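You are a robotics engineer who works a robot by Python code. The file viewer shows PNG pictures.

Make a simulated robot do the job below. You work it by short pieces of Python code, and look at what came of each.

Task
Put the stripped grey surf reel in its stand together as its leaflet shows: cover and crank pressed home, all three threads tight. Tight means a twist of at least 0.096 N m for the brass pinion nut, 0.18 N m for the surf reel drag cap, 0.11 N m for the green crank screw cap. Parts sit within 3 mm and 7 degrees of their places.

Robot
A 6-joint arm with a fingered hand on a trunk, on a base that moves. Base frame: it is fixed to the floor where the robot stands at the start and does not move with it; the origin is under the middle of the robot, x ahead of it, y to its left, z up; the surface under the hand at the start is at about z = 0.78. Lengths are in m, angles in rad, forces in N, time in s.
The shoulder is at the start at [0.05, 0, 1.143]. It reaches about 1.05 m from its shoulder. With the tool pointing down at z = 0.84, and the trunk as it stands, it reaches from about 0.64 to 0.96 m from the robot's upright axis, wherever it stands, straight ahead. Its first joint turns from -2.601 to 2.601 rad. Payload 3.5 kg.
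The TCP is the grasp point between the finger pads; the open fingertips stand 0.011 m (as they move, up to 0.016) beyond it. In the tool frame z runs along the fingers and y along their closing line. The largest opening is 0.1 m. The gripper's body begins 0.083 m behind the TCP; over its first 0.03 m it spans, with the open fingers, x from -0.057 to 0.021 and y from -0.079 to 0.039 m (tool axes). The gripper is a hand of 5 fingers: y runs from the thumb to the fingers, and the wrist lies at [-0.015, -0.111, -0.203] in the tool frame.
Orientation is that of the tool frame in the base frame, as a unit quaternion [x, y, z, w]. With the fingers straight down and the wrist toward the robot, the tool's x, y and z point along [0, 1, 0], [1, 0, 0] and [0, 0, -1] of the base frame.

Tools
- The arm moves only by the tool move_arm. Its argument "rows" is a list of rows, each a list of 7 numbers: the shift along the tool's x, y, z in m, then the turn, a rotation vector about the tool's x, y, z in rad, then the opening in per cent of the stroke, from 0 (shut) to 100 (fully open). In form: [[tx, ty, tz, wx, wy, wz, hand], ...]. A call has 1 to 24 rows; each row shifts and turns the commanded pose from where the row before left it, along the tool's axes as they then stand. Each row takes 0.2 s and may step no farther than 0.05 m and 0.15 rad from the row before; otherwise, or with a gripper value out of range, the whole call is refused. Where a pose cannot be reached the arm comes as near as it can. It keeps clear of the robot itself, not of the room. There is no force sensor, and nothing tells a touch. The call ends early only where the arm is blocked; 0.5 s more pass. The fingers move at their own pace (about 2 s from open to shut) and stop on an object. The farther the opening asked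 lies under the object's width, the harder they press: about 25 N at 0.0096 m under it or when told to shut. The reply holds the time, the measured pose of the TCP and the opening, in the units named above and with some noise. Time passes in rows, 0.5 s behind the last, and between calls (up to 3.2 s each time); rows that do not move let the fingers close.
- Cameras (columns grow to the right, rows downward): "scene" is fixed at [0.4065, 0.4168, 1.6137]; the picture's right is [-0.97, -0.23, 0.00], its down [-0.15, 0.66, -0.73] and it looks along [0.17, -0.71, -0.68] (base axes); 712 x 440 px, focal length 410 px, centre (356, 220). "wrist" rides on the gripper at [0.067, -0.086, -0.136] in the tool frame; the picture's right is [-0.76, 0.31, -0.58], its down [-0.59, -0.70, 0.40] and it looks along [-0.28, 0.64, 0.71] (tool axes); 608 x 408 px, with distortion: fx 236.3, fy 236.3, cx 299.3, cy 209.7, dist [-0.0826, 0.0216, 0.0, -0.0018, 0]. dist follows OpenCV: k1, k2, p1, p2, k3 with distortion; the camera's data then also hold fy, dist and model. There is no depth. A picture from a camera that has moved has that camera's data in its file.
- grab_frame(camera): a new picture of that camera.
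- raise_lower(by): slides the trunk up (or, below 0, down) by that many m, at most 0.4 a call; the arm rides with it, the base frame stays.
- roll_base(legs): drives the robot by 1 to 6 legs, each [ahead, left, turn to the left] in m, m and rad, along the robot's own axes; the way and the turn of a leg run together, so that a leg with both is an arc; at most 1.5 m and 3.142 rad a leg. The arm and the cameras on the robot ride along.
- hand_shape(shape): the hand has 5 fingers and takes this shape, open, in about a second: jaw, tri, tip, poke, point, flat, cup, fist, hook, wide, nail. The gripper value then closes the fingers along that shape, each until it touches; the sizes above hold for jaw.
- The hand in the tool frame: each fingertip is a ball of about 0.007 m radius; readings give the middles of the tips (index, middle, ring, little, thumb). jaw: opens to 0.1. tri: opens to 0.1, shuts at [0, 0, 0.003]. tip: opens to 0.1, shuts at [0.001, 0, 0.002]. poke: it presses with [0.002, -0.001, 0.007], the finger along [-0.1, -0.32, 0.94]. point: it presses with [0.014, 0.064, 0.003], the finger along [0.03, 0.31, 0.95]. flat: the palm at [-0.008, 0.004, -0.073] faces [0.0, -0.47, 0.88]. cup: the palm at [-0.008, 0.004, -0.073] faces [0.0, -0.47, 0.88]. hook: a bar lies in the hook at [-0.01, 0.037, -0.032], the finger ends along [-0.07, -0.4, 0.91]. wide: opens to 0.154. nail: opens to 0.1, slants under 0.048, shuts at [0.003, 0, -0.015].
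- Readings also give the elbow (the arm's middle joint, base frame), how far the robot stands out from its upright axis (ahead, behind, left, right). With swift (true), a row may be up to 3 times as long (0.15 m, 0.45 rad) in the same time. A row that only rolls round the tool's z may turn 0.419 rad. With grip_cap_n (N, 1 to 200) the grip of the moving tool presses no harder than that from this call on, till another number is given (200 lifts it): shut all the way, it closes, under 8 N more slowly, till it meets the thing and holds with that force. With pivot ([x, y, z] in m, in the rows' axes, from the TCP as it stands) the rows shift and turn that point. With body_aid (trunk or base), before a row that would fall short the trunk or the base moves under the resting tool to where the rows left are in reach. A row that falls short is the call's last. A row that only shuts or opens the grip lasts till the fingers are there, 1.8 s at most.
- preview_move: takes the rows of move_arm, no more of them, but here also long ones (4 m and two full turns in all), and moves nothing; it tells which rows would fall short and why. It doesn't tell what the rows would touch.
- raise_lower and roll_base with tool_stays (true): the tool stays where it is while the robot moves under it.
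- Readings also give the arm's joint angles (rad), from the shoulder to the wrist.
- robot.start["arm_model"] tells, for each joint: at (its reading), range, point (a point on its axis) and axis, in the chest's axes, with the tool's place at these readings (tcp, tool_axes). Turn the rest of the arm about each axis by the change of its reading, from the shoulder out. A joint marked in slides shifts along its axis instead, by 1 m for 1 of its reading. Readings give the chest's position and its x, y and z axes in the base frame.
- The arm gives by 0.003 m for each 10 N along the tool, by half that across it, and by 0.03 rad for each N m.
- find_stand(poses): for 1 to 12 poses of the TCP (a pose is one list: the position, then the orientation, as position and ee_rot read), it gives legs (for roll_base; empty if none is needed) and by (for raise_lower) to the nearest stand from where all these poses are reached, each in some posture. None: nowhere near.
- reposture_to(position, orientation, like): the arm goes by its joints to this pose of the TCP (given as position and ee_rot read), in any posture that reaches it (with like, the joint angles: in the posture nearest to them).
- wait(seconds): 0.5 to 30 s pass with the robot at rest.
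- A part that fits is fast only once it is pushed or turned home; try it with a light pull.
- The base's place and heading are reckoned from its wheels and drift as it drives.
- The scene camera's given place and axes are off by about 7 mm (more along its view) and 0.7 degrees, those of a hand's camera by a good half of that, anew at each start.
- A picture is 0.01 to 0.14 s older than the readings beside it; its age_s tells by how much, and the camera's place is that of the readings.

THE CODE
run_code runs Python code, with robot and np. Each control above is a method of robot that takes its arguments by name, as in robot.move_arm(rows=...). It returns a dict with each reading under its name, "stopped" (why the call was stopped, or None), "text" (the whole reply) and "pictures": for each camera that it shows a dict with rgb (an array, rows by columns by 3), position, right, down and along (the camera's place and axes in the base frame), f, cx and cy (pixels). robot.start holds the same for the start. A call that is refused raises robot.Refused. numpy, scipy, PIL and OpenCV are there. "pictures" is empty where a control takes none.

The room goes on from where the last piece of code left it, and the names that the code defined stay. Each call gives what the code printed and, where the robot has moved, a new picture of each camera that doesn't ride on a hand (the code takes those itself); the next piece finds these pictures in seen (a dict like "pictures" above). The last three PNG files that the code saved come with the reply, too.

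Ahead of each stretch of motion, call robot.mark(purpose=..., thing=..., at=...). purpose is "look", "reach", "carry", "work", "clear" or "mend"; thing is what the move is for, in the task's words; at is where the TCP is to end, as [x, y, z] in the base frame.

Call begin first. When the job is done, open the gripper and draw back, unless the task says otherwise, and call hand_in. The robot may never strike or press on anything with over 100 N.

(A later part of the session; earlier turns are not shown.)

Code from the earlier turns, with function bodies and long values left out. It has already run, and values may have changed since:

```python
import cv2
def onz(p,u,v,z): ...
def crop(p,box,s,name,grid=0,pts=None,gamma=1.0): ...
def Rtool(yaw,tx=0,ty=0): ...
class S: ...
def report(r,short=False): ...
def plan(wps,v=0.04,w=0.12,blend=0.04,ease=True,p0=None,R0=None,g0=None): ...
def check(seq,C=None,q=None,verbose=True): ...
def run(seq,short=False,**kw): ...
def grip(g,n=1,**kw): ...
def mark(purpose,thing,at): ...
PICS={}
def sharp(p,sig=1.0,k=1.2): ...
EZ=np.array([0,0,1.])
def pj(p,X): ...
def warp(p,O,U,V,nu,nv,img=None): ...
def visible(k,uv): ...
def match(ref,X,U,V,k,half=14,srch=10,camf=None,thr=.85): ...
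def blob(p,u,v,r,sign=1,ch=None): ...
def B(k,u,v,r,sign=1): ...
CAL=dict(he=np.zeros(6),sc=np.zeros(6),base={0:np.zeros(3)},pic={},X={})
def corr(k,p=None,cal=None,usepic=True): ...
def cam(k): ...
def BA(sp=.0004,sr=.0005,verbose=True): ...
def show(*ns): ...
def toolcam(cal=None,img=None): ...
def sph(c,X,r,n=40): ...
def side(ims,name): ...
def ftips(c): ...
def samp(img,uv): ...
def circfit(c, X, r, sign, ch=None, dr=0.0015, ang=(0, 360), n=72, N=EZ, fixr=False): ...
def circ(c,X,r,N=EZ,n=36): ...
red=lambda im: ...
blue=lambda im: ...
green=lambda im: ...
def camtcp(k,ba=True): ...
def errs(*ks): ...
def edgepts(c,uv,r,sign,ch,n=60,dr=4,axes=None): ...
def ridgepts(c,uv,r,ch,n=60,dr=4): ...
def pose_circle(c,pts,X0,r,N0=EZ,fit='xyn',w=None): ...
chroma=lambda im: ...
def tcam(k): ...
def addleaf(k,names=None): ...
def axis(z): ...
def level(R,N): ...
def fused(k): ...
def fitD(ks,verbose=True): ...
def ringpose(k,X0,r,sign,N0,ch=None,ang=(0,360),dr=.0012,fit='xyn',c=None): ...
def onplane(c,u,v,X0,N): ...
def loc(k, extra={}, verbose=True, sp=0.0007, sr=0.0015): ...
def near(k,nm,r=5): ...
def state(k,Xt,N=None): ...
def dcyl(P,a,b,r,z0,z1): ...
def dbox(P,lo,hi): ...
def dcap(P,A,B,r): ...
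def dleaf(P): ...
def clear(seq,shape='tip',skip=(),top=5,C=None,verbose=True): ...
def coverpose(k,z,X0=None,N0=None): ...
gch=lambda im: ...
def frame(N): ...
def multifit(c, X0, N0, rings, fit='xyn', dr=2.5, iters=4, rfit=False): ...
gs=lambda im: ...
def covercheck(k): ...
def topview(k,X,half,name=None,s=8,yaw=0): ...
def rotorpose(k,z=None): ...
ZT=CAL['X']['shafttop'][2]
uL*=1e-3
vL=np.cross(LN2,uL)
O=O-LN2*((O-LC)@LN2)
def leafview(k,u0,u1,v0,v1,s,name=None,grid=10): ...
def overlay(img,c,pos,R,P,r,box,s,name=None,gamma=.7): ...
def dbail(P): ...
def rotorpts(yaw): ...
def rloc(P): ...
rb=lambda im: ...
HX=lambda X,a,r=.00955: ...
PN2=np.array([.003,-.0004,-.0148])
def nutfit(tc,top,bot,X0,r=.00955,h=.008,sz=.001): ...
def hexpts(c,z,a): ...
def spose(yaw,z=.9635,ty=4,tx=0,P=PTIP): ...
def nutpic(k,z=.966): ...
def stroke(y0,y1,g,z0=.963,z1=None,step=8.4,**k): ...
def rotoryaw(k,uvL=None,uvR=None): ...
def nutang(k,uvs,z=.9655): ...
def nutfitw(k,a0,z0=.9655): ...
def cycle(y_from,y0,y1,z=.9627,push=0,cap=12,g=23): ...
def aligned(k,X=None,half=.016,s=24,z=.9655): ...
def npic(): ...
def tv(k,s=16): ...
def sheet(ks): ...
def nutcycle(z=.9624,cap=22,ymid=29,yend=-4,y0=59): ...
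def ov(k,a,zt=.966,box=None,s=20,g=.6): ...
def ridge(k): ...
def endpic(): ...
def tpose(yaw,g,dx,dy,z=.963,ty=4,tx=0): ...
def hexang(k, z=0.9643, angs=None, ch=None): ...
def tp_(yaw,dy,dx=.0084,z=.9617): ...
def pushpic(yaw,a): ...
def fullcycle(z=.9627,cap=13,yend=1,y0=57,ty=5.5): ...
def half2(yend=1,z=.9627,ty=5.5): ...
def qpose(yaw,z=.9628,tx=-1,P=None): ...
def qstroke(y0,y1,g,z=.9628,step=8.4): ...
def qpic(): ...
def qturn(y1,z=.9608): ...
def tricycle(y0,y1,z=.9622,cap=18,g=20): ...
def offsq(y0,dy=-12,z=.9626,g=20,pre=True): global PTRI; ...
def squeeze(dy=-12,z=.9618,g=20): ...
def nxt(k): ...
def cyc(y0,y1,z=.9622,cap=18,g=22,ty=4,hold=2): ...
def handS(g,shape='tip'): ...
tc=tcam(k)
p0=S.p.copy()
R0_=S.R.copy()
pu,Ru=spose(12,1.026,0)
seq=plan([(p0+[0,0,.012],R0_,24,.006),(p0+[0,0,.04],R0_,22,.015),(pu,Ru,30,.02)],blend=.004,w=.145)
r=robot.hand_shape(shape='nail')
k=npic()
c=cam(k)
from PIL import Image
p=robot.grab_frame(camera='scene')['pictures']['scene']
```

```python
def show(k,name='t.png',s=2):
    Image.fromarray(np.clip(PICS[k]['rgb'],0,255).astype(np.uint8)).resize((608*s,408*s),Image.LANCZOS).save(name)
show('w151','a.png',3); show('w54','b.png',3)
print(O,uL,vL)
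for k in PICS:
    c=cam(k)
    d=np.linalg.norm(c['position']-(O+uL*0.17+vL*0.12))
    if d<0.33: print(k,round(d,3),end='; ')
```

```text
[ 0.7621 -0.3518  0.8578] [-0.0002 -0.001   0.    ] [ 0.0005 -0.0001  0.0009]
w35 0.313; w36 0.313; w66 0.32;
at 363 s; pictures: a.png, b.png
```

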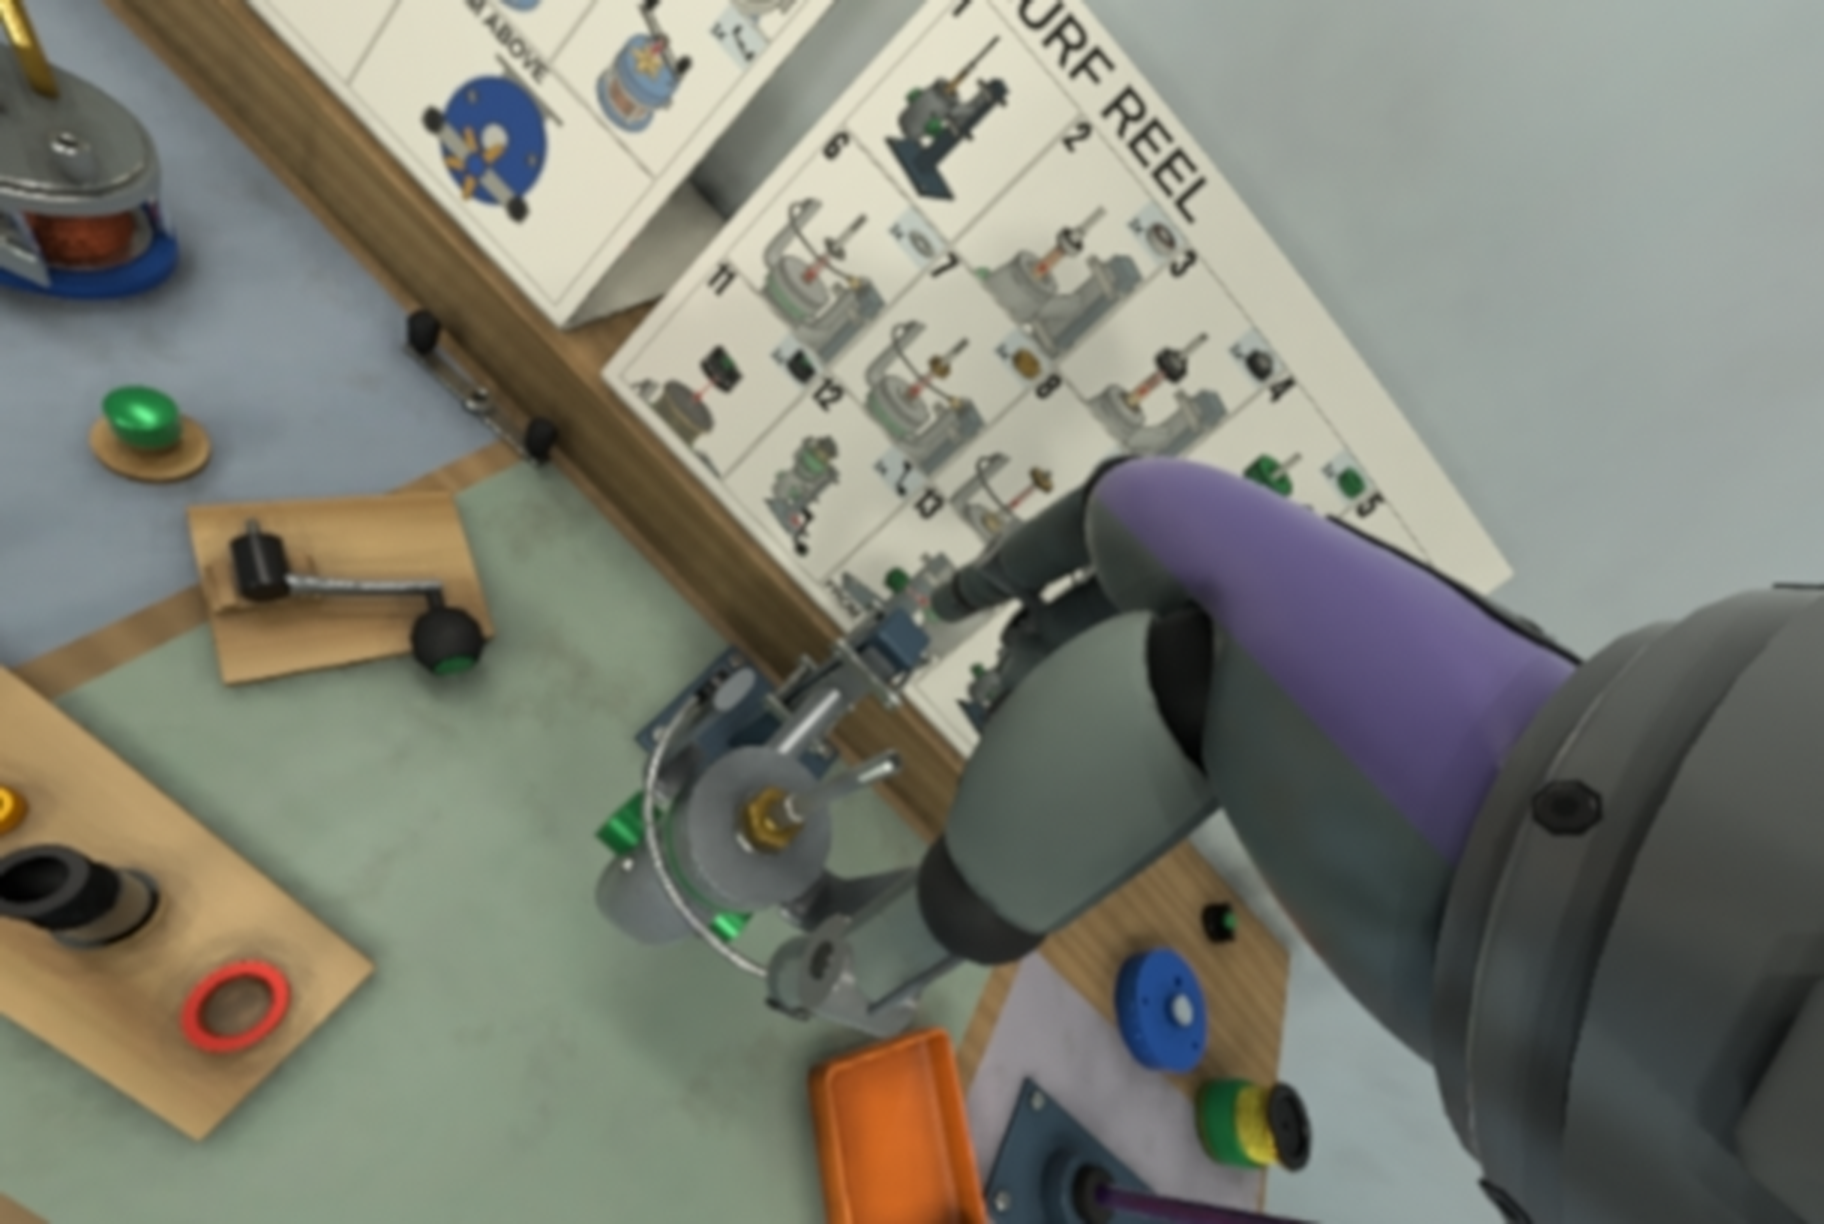

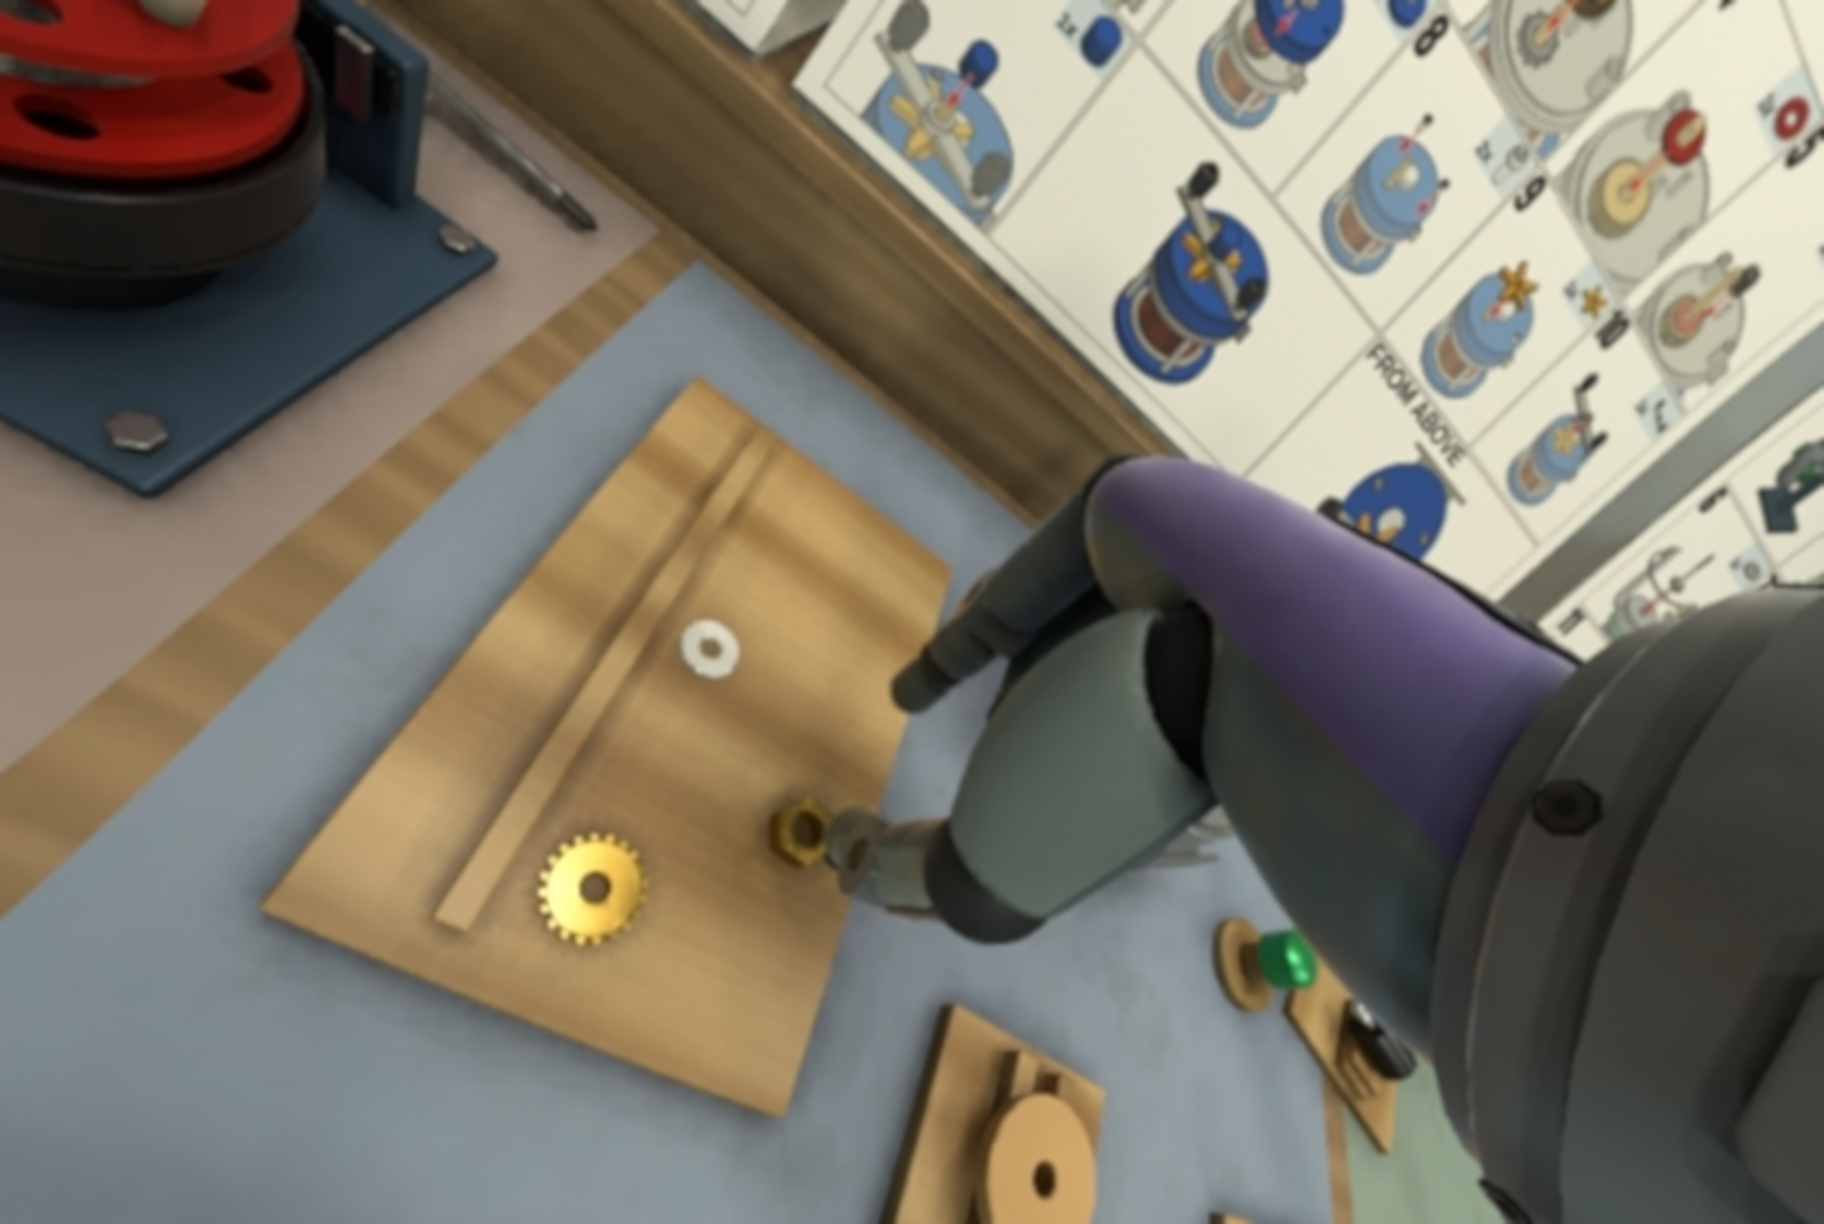

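```python
XG=CAL['X']['gear'].copy()
Rg=Rtool(-14,-2,2)
def npose(X,z,R,P=PN2): return np.array([X[0],X[1],z])-R@P
pg=npose(XG,0.806,Rg)
wps=[(S.p+[0,0,0.045],S.R,100,0.03),(np.array([0.575,-0.33,1.075]),Rg,60,0.045),(pg+[0,-0.03,0.12],Rg,35,0.045),(pg+[0,0,0.04],Rg,35,0.035),(pg,Rg,35,0.015)]
seq=plan(wps); print(len(seq)); check(seq); clear(seq,'nail')
print(pg)
```

```text
21
n 21 max ik err 0.0 qmin [-0.57  1.34  0.    0.06 -0.59 -1.2  -0.43] qmax [ 0.43  1.81  0.    0.2   0.26 -0.91  1.09] max dq 0.15
  clear: table 18(thumb@20), bail 36(thumb@0), shaft 44(curled@0), armL 61(index@0), armR 61(thumb@0)
[0.6052 0.0644 0.7911]
at 363 s; pictures: none, as the robot has not moved
```

```python
mark('reach','brass click gear',npose(XG,0.7938,Rg))
r=run(seq,grip_cap_n=5)
k=npic(); show(k,'a.png',3)
```

```text
t 368.4 pos [0.6061 0.0661 0.7916] err mm [0.9 1.7 0.5] rot err deg [-0.06 -0.12  0.15] w 0.0342 stop None
   q [-0.572, 1.347, 0.0, 0.202, -0.59, -0.909, 1.091] chest [-0.1242, -0.2865, 1.1414]
w152 tips [0.0018, 0.0251, -0.0126] [0.0019, -0.0261, -0.0135]
at 368 s; pictures: scene, a.png
```

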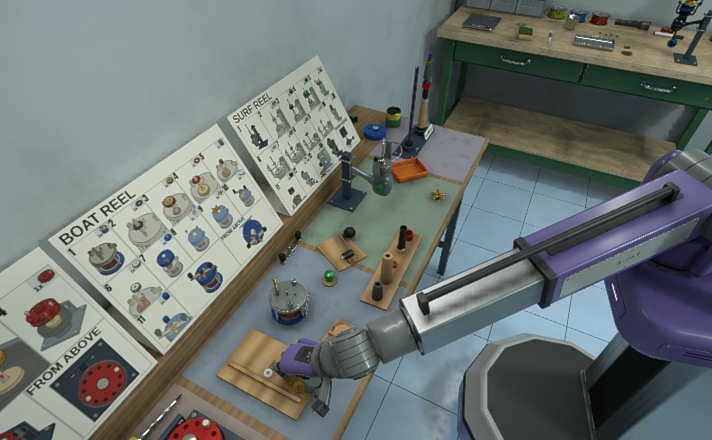

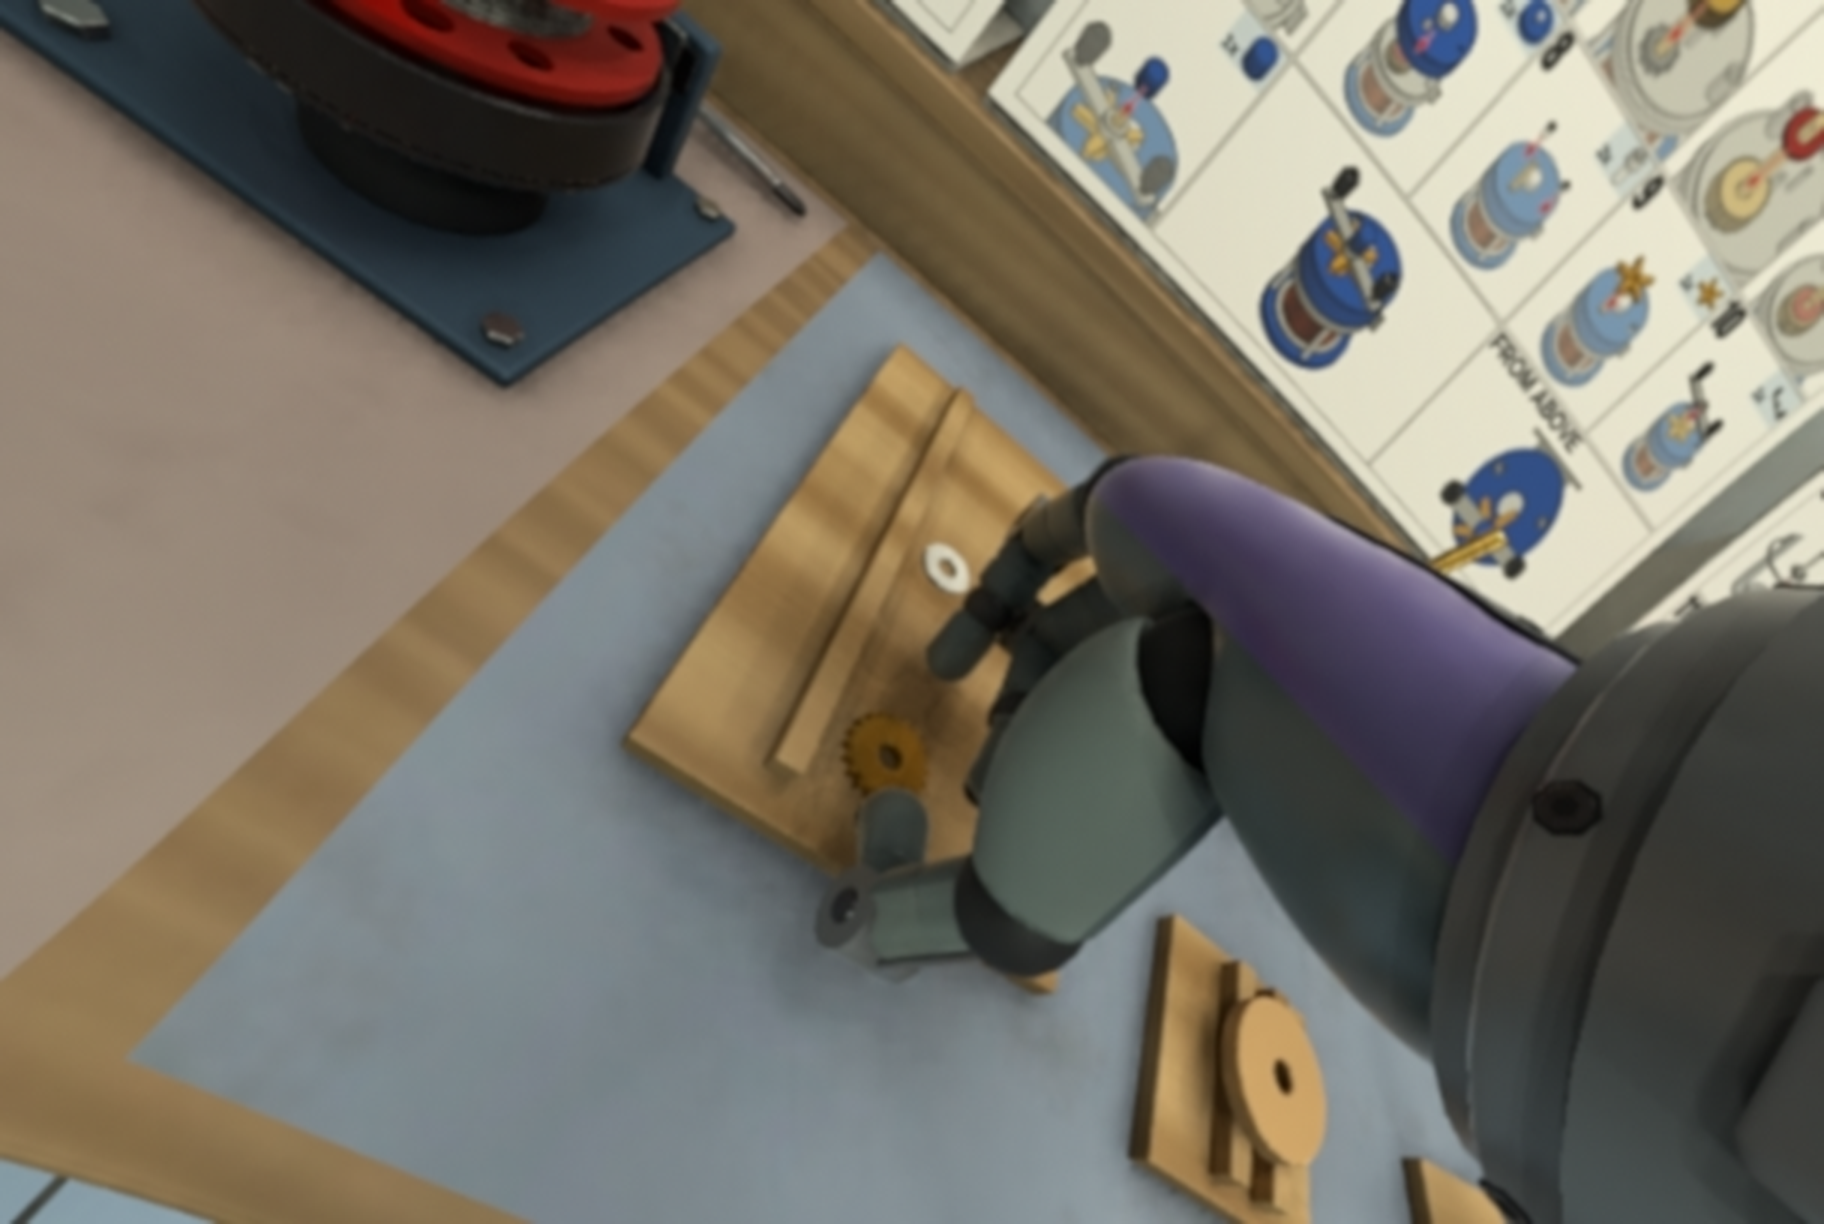

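```python
k='w152'
bg=B(k,296.3,251.7,3.5,-1); bw=B(k,315.3,189,3,-1); print(bg,bw)
c=cam(k); print(pj(c,XG),pj(c,CAL['X']['washerS']))
try:
    loc(k,{'gear':bg,'washerS':bw})
except Exception as e: print('locerr',e)
tp,Rt=camtcp(k); print('tcp',tp,'meas',PICS[k]['tcp'],'cmd',S.p)
c=cam(k)
for z in (0.7914,):
    Xg=onz(c,*bg,z); print('gear',Xg,'tool',Rt.T@(Xg-tp))
tips=np.array(PICS[k]['tips']); print(tips[[0,4]])
print('tips world',tp+Rt@tips[0],tp+Rt@tips[4])
crop(PICS[k],(265,195,335,300),10,'a.png',pts=[pj(c,tp+Rt@tips[0]),pj(c,tp+Rt@tips[4])])
```

```text
[297.6106 251.5006] [315.6388 188.7123]
[[296.4551 249.7237]] [[315.3124 187.4291]]
loc w152 7 rms 0.11 [ 1.01  0.91 -0.05] [ 0.05 -0.08 -0.08] {'gear': array([-0.3, -0.1]), 'washerS': array([ 0.2, -0.1])}
tcp [0.6059 0.0662 0.7922] meas [0.6061 0.0661 0.7916] cmd [0.6052 0.0644 0.7911]
gear [0.6049 0.0668 0.7914] tool [ 0.0003 -0.0012  0.0008]
[[ 0.0018  0.0251 -0.0126]
 [ 0.0019 -0.0261 -0.0135]]
tips world [0.6301 0.0615 0.8059] [0.5805 0.074  0.8048]
Traceback (most recent call last):
  File "code191", line 13, in <module>
    crop(PICS[k],(265,195,335,300),10,'a.png',pts=[pj(c,tp+Rt@tips[0]),pj(c,tp+Rt@tips[4])])
    ~~~~^^^^^^^^^^^^^^^^^^^^^^^^^^^^^^^^^^^^^^^^^^^^^^^^^^^^^^^^^^^^^^^^^^^^^^^^^^^^^^^^^^^^
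  File "code2", line 46, in crop
    for u,v in pts:
        ^^^
ValueError: not enough values to unpack (expected 2, got 1)
at 368 s; pictures: none, as the robot has not moved
```

```python
p1=npose(XG,0.7945,Rg)+[-0.0005,-0.0014,0]
seq=[(S.p+(p1-S.p)*t,Rg,35) for t in (0.45,0.8,1.0,1.0)]
r=run(seq,grip_cap_n=5)
print(S.last['fingertips'][0],S.last['fingertips'][4])
r=grip(0,1,grip_cap_n=5)
k=npic(); crop(PICS[k],(265,195,335,300),10,'a.png')
```

```text
t 369.7 pos [0.604  0.0641 0.7818] err mm [-0.7  1.1  2.2] rot err deg [-0.13 -0.03  0.06] w 0.0354 stop None
   q [-0.571, 1.332, 0.0, 0.202, -0.593, -0.897, 1.098] chest [-0.1246, -0.2866, 1.1415]
[0.0018, 0.0247, -0.0142] [0.0021, -0.0257, -0.0146]
t 370.9 pos [0.6039 0.0641 0.7813] err mm [-0.8  1.1  1.7] rot err deg [0.13 0.02 0.07] w 0.0179 stop None
w153 tips [0.0029, 0.0145, -0.0141] [0.0022, -0.0179, -0.015]
at 371 s; pictures: scene, a.png
```

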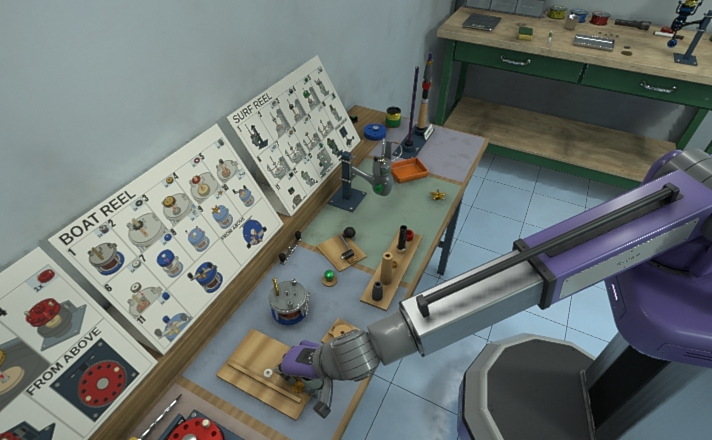

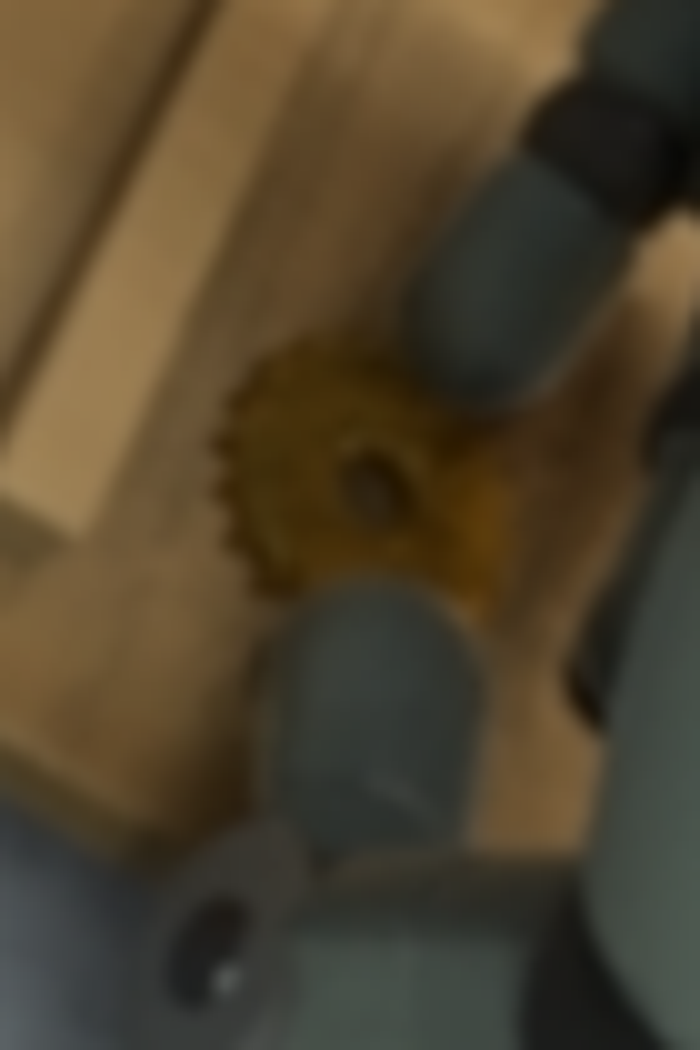

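```python
mark('carry','brass click gear',npose(axis(1.036),1.04,Rg))
seq=[(S.p+[0,0,dz],Rg,0) for dz in (0.004,0.011,0.019,0.027,0.035)]
r=run(seq,grip_cap_n=5)
k=npic(); crop(PICS[k],(265,195,335,300),10,'a.png')
```

```text
t 372.4 pos [0.6049 0.0634 0.8134] err mm [ 0.2  0.4 -1.2] rot err deg [-0.04  0.04  0.16] w 0.013 stop None
   q [-0.571, 1.379, 0.0, 0.195, -0.574, -0.935, 1.065] chest [-0.1247, -0.2859, 1.1412]
w154 tips [0.0033, 0.0141, -0.0142] [0.004, -0.0166, -0.0148]
at 372 s; pictures: scene, a.png
```

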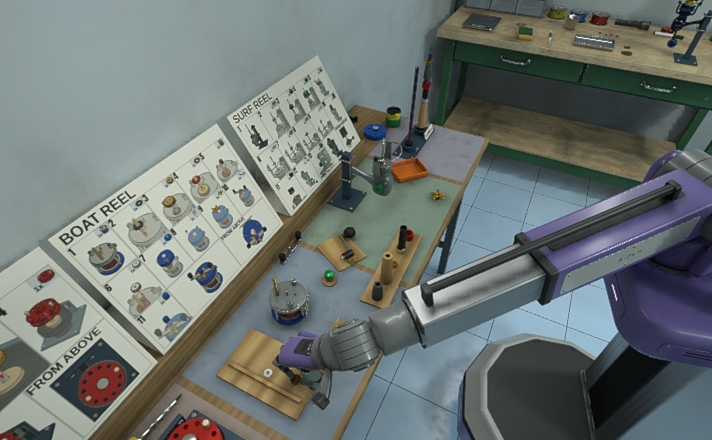

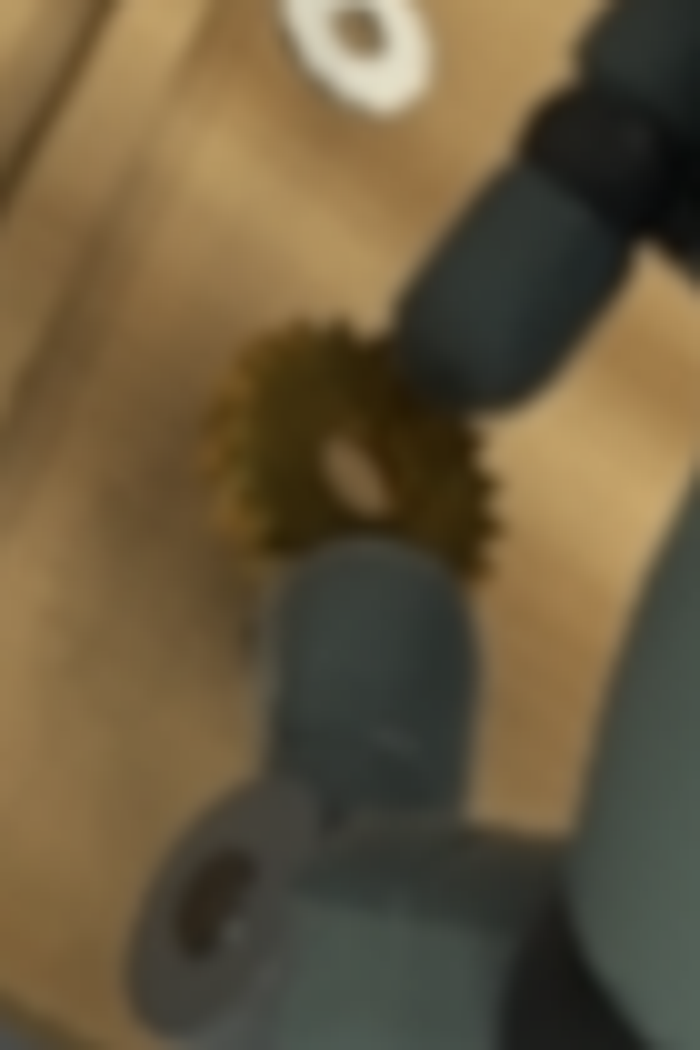

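```python
k=npic()
c=tcam(k)
c3=tcam('w153')
tp,Rt=camtcp('w153'); Nb=Rt.T@EZ; print('board normal in tool',Nb)
# gear pose while lying (w153): hole px
h3=B('w153',302,243.6,3.5,-1); print(h3)
X3=onz(cam('w153'),*h3,0.7914); print(X3, 'tool', Rt.T@(X3-tp))
X3t=Rt.T@(X3-tp)
from PIL import ImageDraw
def ov(k,box,s,curves,name,gamma=0.7,sh=True):
    im=PICS[k]['rgb'] if isinstance(k,str) else k['rgb']
    im=np.clip(im,0,255).astype(np.float32)
    u0,v0,u1,v1=box
    M=np.array([[s,0,-(u0)*s+ s/2-0.5],[0,s,-(v0)*s+s/2-0.5]],float)
    if sh:
        bl=cv2.GaussianBlur(im,(0,0),1.2); im=np.clip(im+1.0*(im-bl),0,255)
    o=cv2.warpAffine(im,M,(int((u1-u0)*s),int((v1-v0)*s)),flags=cv2.INTER_CUBIC)
    o=(np.clip(o/255,0,1)**gamma*255).astype(np.uint8)
    I=Image.fromarray(o); d=ImageDraw.Draw(I)
    cols=['red','cyan','lime','magenta','yellow','white','orange','blue']
    for i,cv in enumerate(curves):
        for u,v in np.array(cv).reshape(-1,2):
            x=(u-u0)*s+s/2-0.5; y=(v-v0)*s+s/2-0.5
            d.ellipse([x-1.5,y-1.5,x+1.5,y+1.5],fill=cols[i%8])
    if name: I.save(name)
    return I
import cv2
def ring(c,X,r,N,n=40):
    N=np.array(N,float)/np.linalg.norm(N); e1=np.cross(N,[1,0,0.01]) if abs(N[0])<0.9 else np.cross(N,[0,1,0]); e1/=np.linalg.norm(e1); e2=np.cross(N,e1)
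    t=np.linspace(0,2*np.pi,n,endpoint=False)
    return pj(c,np.array(X)+r*(np.outer(np.cos(t),e1)+np.outer(np.sin(t),e2)))
box=(278,220,325,265)
I1=ov('w153',box,18,[ring(c3,X3t,.0125,Nb),ring(c3,X3t,.0035,Nb,20),ring(c3,X3t-Nb*.0034,.0035,Nb,20)],None,0.55)
I2=ov(k,box,18,[ring(c3,X3t,.0125,Nb),ring(c3,X3t,.0035,Nb,20),ring(c3,X3t-Nb*.0034,.0035,Nb,20)],None,0.55)
Image.fromarray(np.hstack([np.array(I1),np.array(I2)])).save('a.png')
```

```text
w155 tips [0.0033, 0.0141, -0.0142] [0.004, -0.0166, -0.0148]
board normal in tool [ 0.0337  0.0331 -0.9989]
[303.2972 242.6379]
[0.6055 0.0664 0.7914] tool [ 0.0037  0.0008 -0.0098]
at 372 s; pictures: a.png
```

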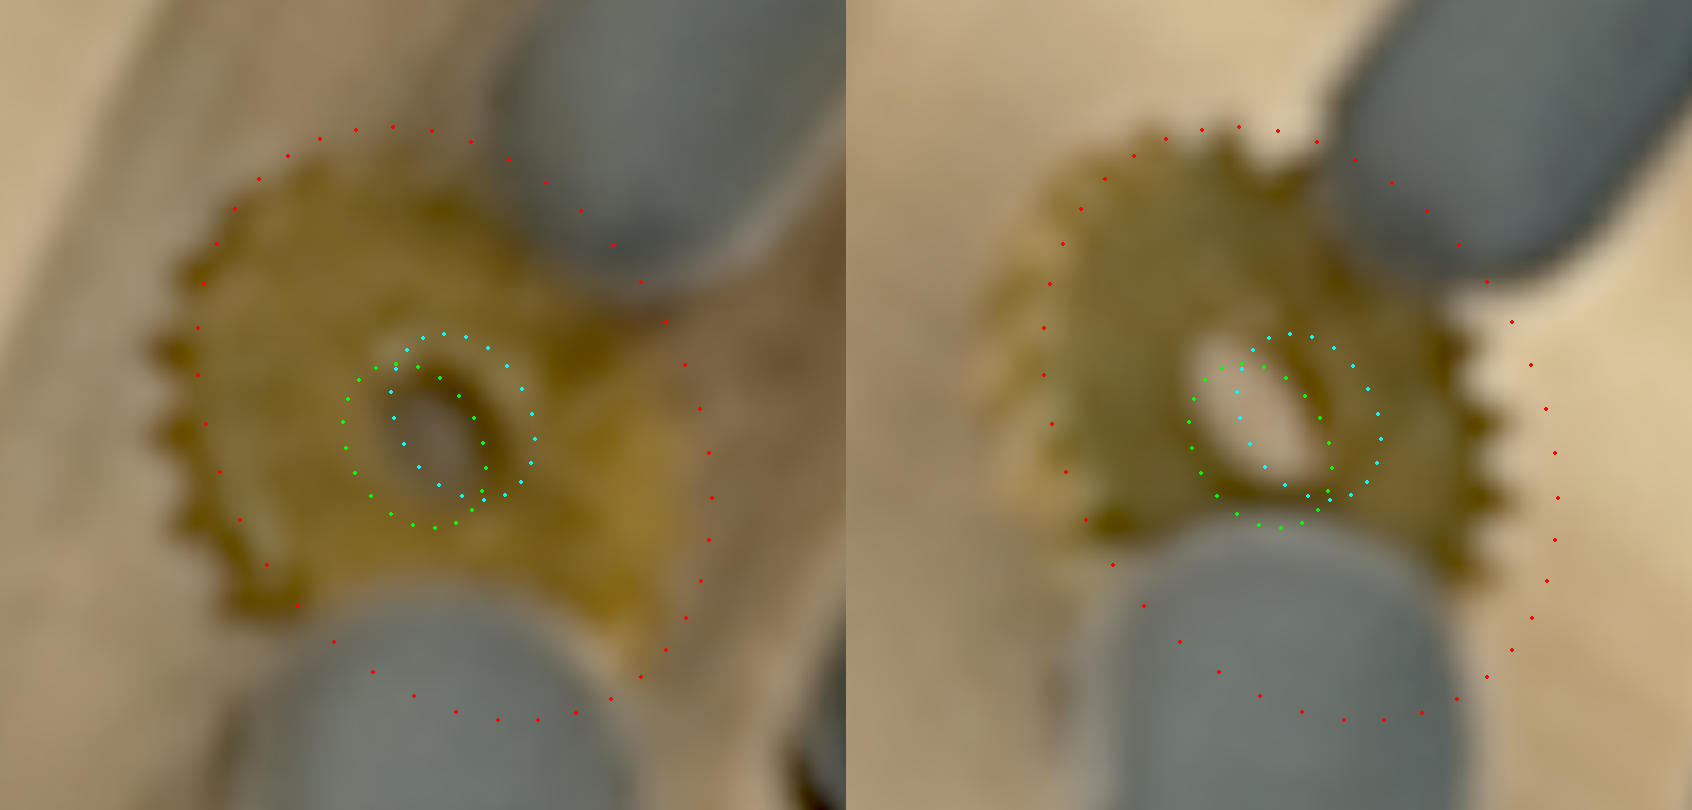

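```python
from scipy.optimize import least_squares
def P2(x,y,x0=846): return (278+(x-x0-8.5)/18,220+(y-8.5)/18)
top=[P2(*p) for p in [(1472,352),(1497,424),(1503,498),(1492,575),(1228,128)]]
bot=[P2(*p) for p in [(975,325),(978,400),(1002,492),(1000,245),(1055,172)]]
mid=P2(1252,410)
def dist_ring(c,X,r,N,pts):
    rg=ring(c,X,r,N,720); return [np.min(np.linalg.norm(rg-np.array(p),axis=1))*(1 if cv2.pointPolygonTest(rg.astype(np.float32),(float(p[0]),float(p[1])),False)<0 else -1) for p in pts]
def f(x):
    X=x[:3]*1e-3; N=np.array([x[3],x[4],-1.]); N/=np.linalg.norm(N)
    e=dist_ring(c3,X,.0125,N,top)+dist_ring(c3,X-N*.0034,.0125,N,bot)
    e+=list((pj(c3,X-N*.0017)[0]-mid)*2)
    e+=[(x[2]+9.8)/1.5*0.3,(x[3]-.034)/0.2*.3,(x[4]-.033)/0.05*.3]
    return e
s=least_squares(f,[4.8,1.3,-9.8,.034,.033],diff_step=1e-2); print(s.x,np.round(s.fun,2))
X=s.x[:3]*1e-3; N=np.array([s.x[3],s.x[4],-1.]); N/=np.linalg.norm(N)
ov(k,box,18,[ring(c3,X,.0125,N),ring(c3,X,.0035,N,20),ring(c3,X-N*.0034,.0035,N,20),ring(c3,X-N*.0034,.0125,N)],'a.png',0.55)
XGt,NGt=X,N
```

```text
[ 4.34    2.1663 -7.5097 -0.0345  0.1024] [-0.16 -0.03 -0.14 -0.17 -0.51  0.08  0.11  0.19 -0.23  0.02 -0.33  0.35  0.46 -0.1   0.42]
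at 372 s; pictures: a.png
```

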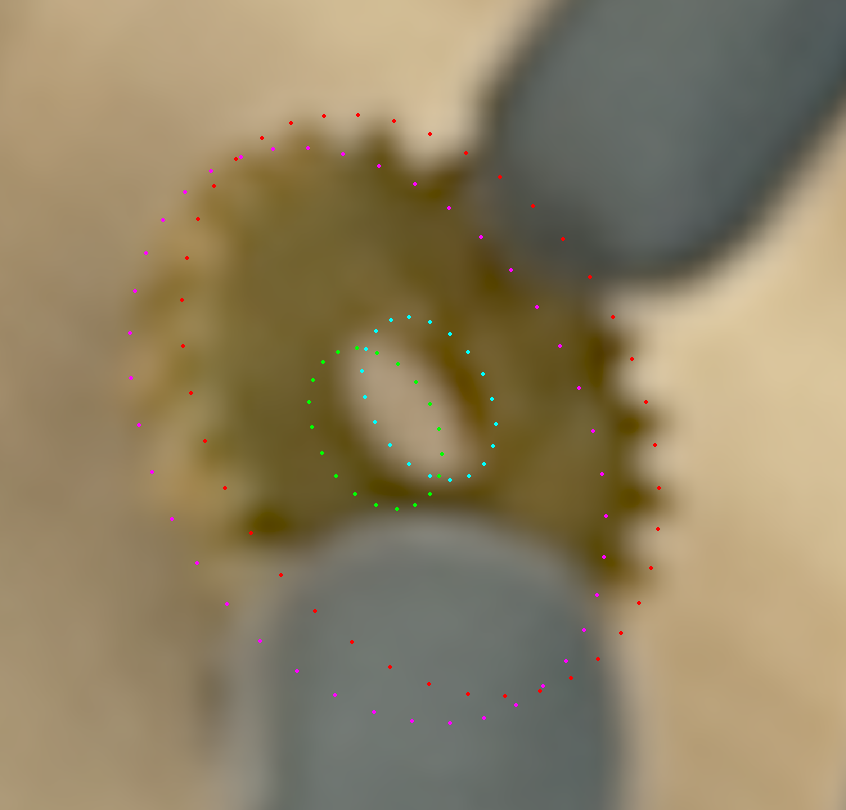

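```python
XGt=np.array([0.0050,0.0011,-0.0093]); NGt=np.array([-0.01,0.05,-1.]); NGt/=np.linalg.norm(NGt)
R1=level(Rg,NGt); print(R1@NGt)
def gpose(z,R=R1,Xt=None): return axis(z)-R@(XGt if Xt is None else Xt)
pe=gpose(ZT+0.0034+0.007)
wps=[(S.p+[-.005,-.02,.09],Rg,0,0.03),(np.array([0.575,-0.33,1.06]),R1,0,0.035),(pe+[0,0,0.022],R1,0,0.025),(pe,R1,0,0.008)]
seq=plan(wps); print(len(seq)); check(seq); clear(seq,'nail')
r=run(seq,grip_cap_n=5)
k=npic(); loc(k); state(k,XGt,NGt)
c=cam(k); ct=tcam(k)
ov(k,(268,220,325,275),16,[ring(ct,XGt,.0122,NGt),ring(ct,XGt,.0035,NGt,20),ring(ct,XGt-NGt*.0034,.0035,NGt,20),ring(c,axis(ZT),.003,EZ,16)],'a.png',0.6)
```

```text
[ 0. -0.  1.]
26
n 26 max ik err 0.0 qmin [-0.56  1.4   0.    0.06 -0.56 -1.1  -0.19] qmax [ 0.4   1.78  0.    0.19  0.11 -0.95  1.04] max dq 0.07
  clear: shaft 9(index@25), bail 40(thumb@25), armR 48(thumb@25), armL 50(thumb@25), table 58(thumb@0)
t 378.5 pos [ 0.5439 -0.5164  1.0418] err mm [-0.4 -0.7  1.8] rot err deg [-0.22  0.61 -0.33] w 0.013 stop None
   q [0.396, 1.751, 0.0, 0.07, 0.096, -1.066, -0.173] chest [-0.1243, -0.2889, 1.1428]
t 379.3 pos [ 0.5436 -0.5151  1.03  ] err mm [-0.7  0.6  1.3] rot err deg [-0.22  0.61 -0.33] w 0.013 stop None
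   q [0.398, 1.728, 0.0, 0.068, 0.099, -1.044, -0.176] chest [-0.1243, -0.289, 1.1428]
w156 tips [0.0033, 0.0141, -0.0142] [0.0021, -0.0159, -0.0153]
loc w156 39 rms 0.05 [-0.09 -0.13  0.62] [-0.08 -0.08  0.02] {}
part at [ 0.5459 -0.5114  1.0388] off axis mm [-0.2 -0.5] [0.0065 0.0038 1.    ]
at 379 s; pictures: scene, a.png
```

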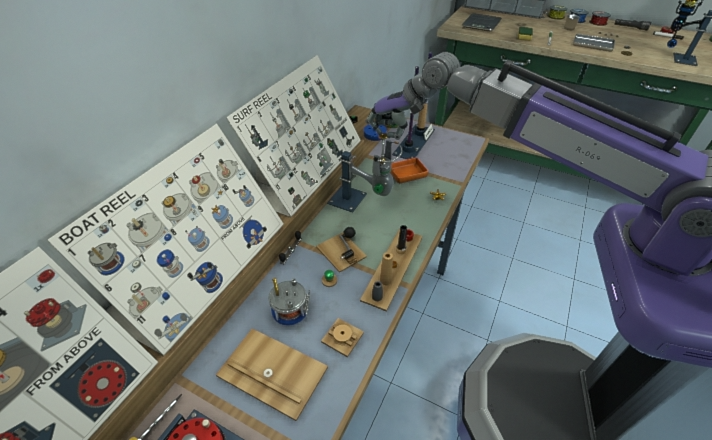

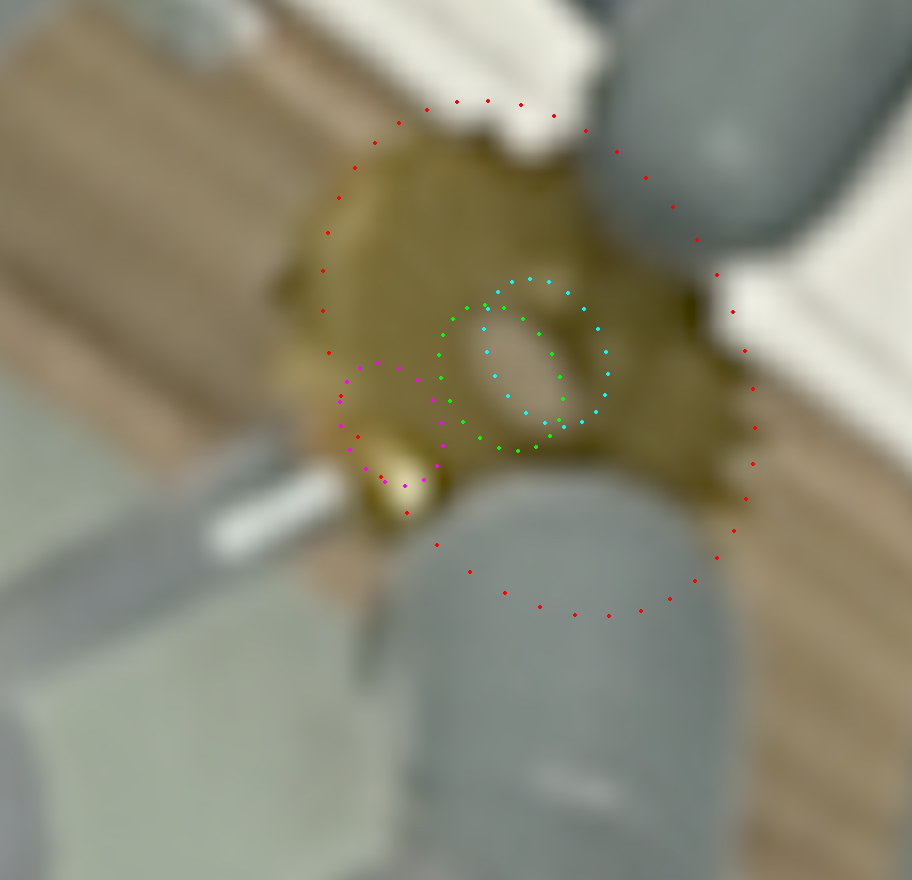

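```python
def cyl_edges(c,A,Bp,r,n=20):
    A=np.array(A);Bp=np.array(Bp); d=(Bp-A)/np.linalg.norm(Bp-A); out=[]
    for t in np.linspace(0,1,n):
        X=A+(Bp-A)*t; v=X-c['position']; s=np.cross(d,v); s/=np.linalg.norm(s)
        out+= [X+r*s,X-r*s]
    return pj(c,np.array(out))
ov(k,(235,220,325,295),14,[ring(ct,XGt,.0122,NGt),ring(ct,XGt,.0035,NGt,20),ring(ct,XGt-NGt*.0034,.0035,NGt,20),ring(c,axis(ZT),.003,EZ,16),cyl_edges(c,axis(0.98),axis(ZT),.003),ring(c,axis(0.98),.00435,EZ,16)],'a.png',0.8)
```

```text
at 379 s; pictures: a.png
```

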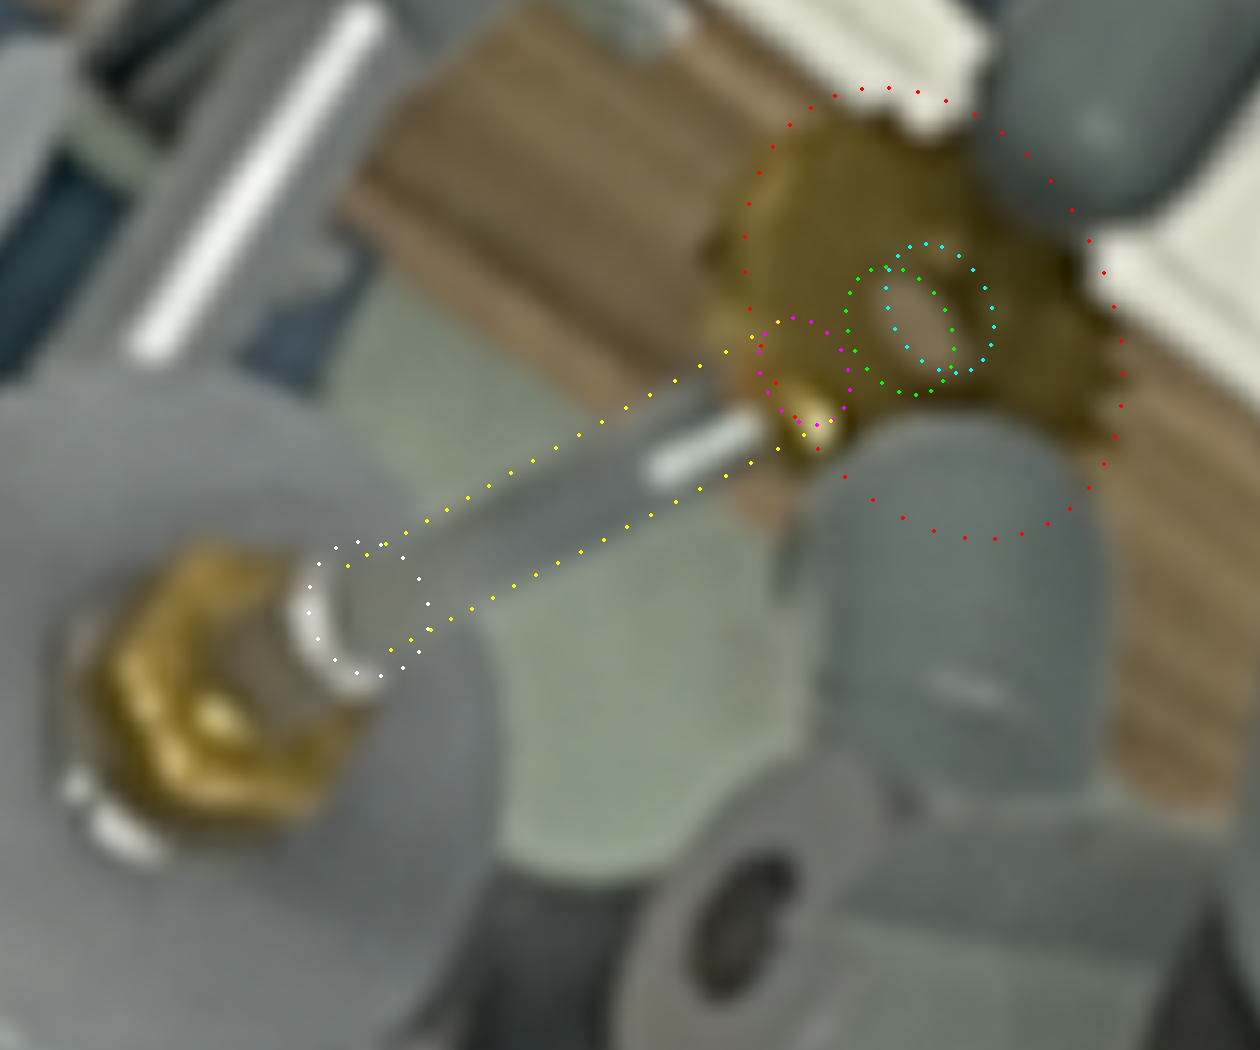

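```python
p0=S.p.copy()+[0.0002,0.0001,0]
seq=[(p0+[0,0,-dz],R1,0) for dz in (0.003,0.0055,0.0075,0.009,0.0105)]
r=run(seq,grip_cap_n=5)
def lookg(Xt,Nt,ro,th,rh=.0035,name='a.png'):
    k=npic(); loc(k); state(k,Xt,Nt); c=cam(k); ct=tcam(k)
    ov(k,(255,212,335,280),14,[ring(ct,Xt,ro,Nt),ring(ct,Xt,rh,Nt,20),ring(ct,Xt-Nt*th,rh,Nt,20),ring(c,axis(ZT),.003,EZ,16),cyl_edges(c,axis(0.98),axis(ZT),.003,12)],name,0.7)
    return k
k=lookg(XGt,NGt,.0122,.0034)
```

```text
t 380.8 pos [ 0.5429 -0.5162  1.0176] err mm [-1.6 -0.6 -0.6] rot err deg [-0.1   0.27 -0.23] w 0.0121 stop None
   q [0.396, 1.709, 0.0, 0.066, 0.099, -1.025, -0.178] chest [-0.1247, -0.2891, 1.1428]
w157 tips [0.0037, 0.0131, -0.015] [0.0021, -0.0148, -0.0149]
loc w157 41 rms 0.05 [ 0.21 -0.05 -0.04] [ 0.04 -0.01  0.04] {}
part at [ 0.5459 -0.5107  1.028 ] off axis mm [-0.3  0.2] [0.0054 0.0045 1.    ]
at 381 s; pictures: scene, a.png
```

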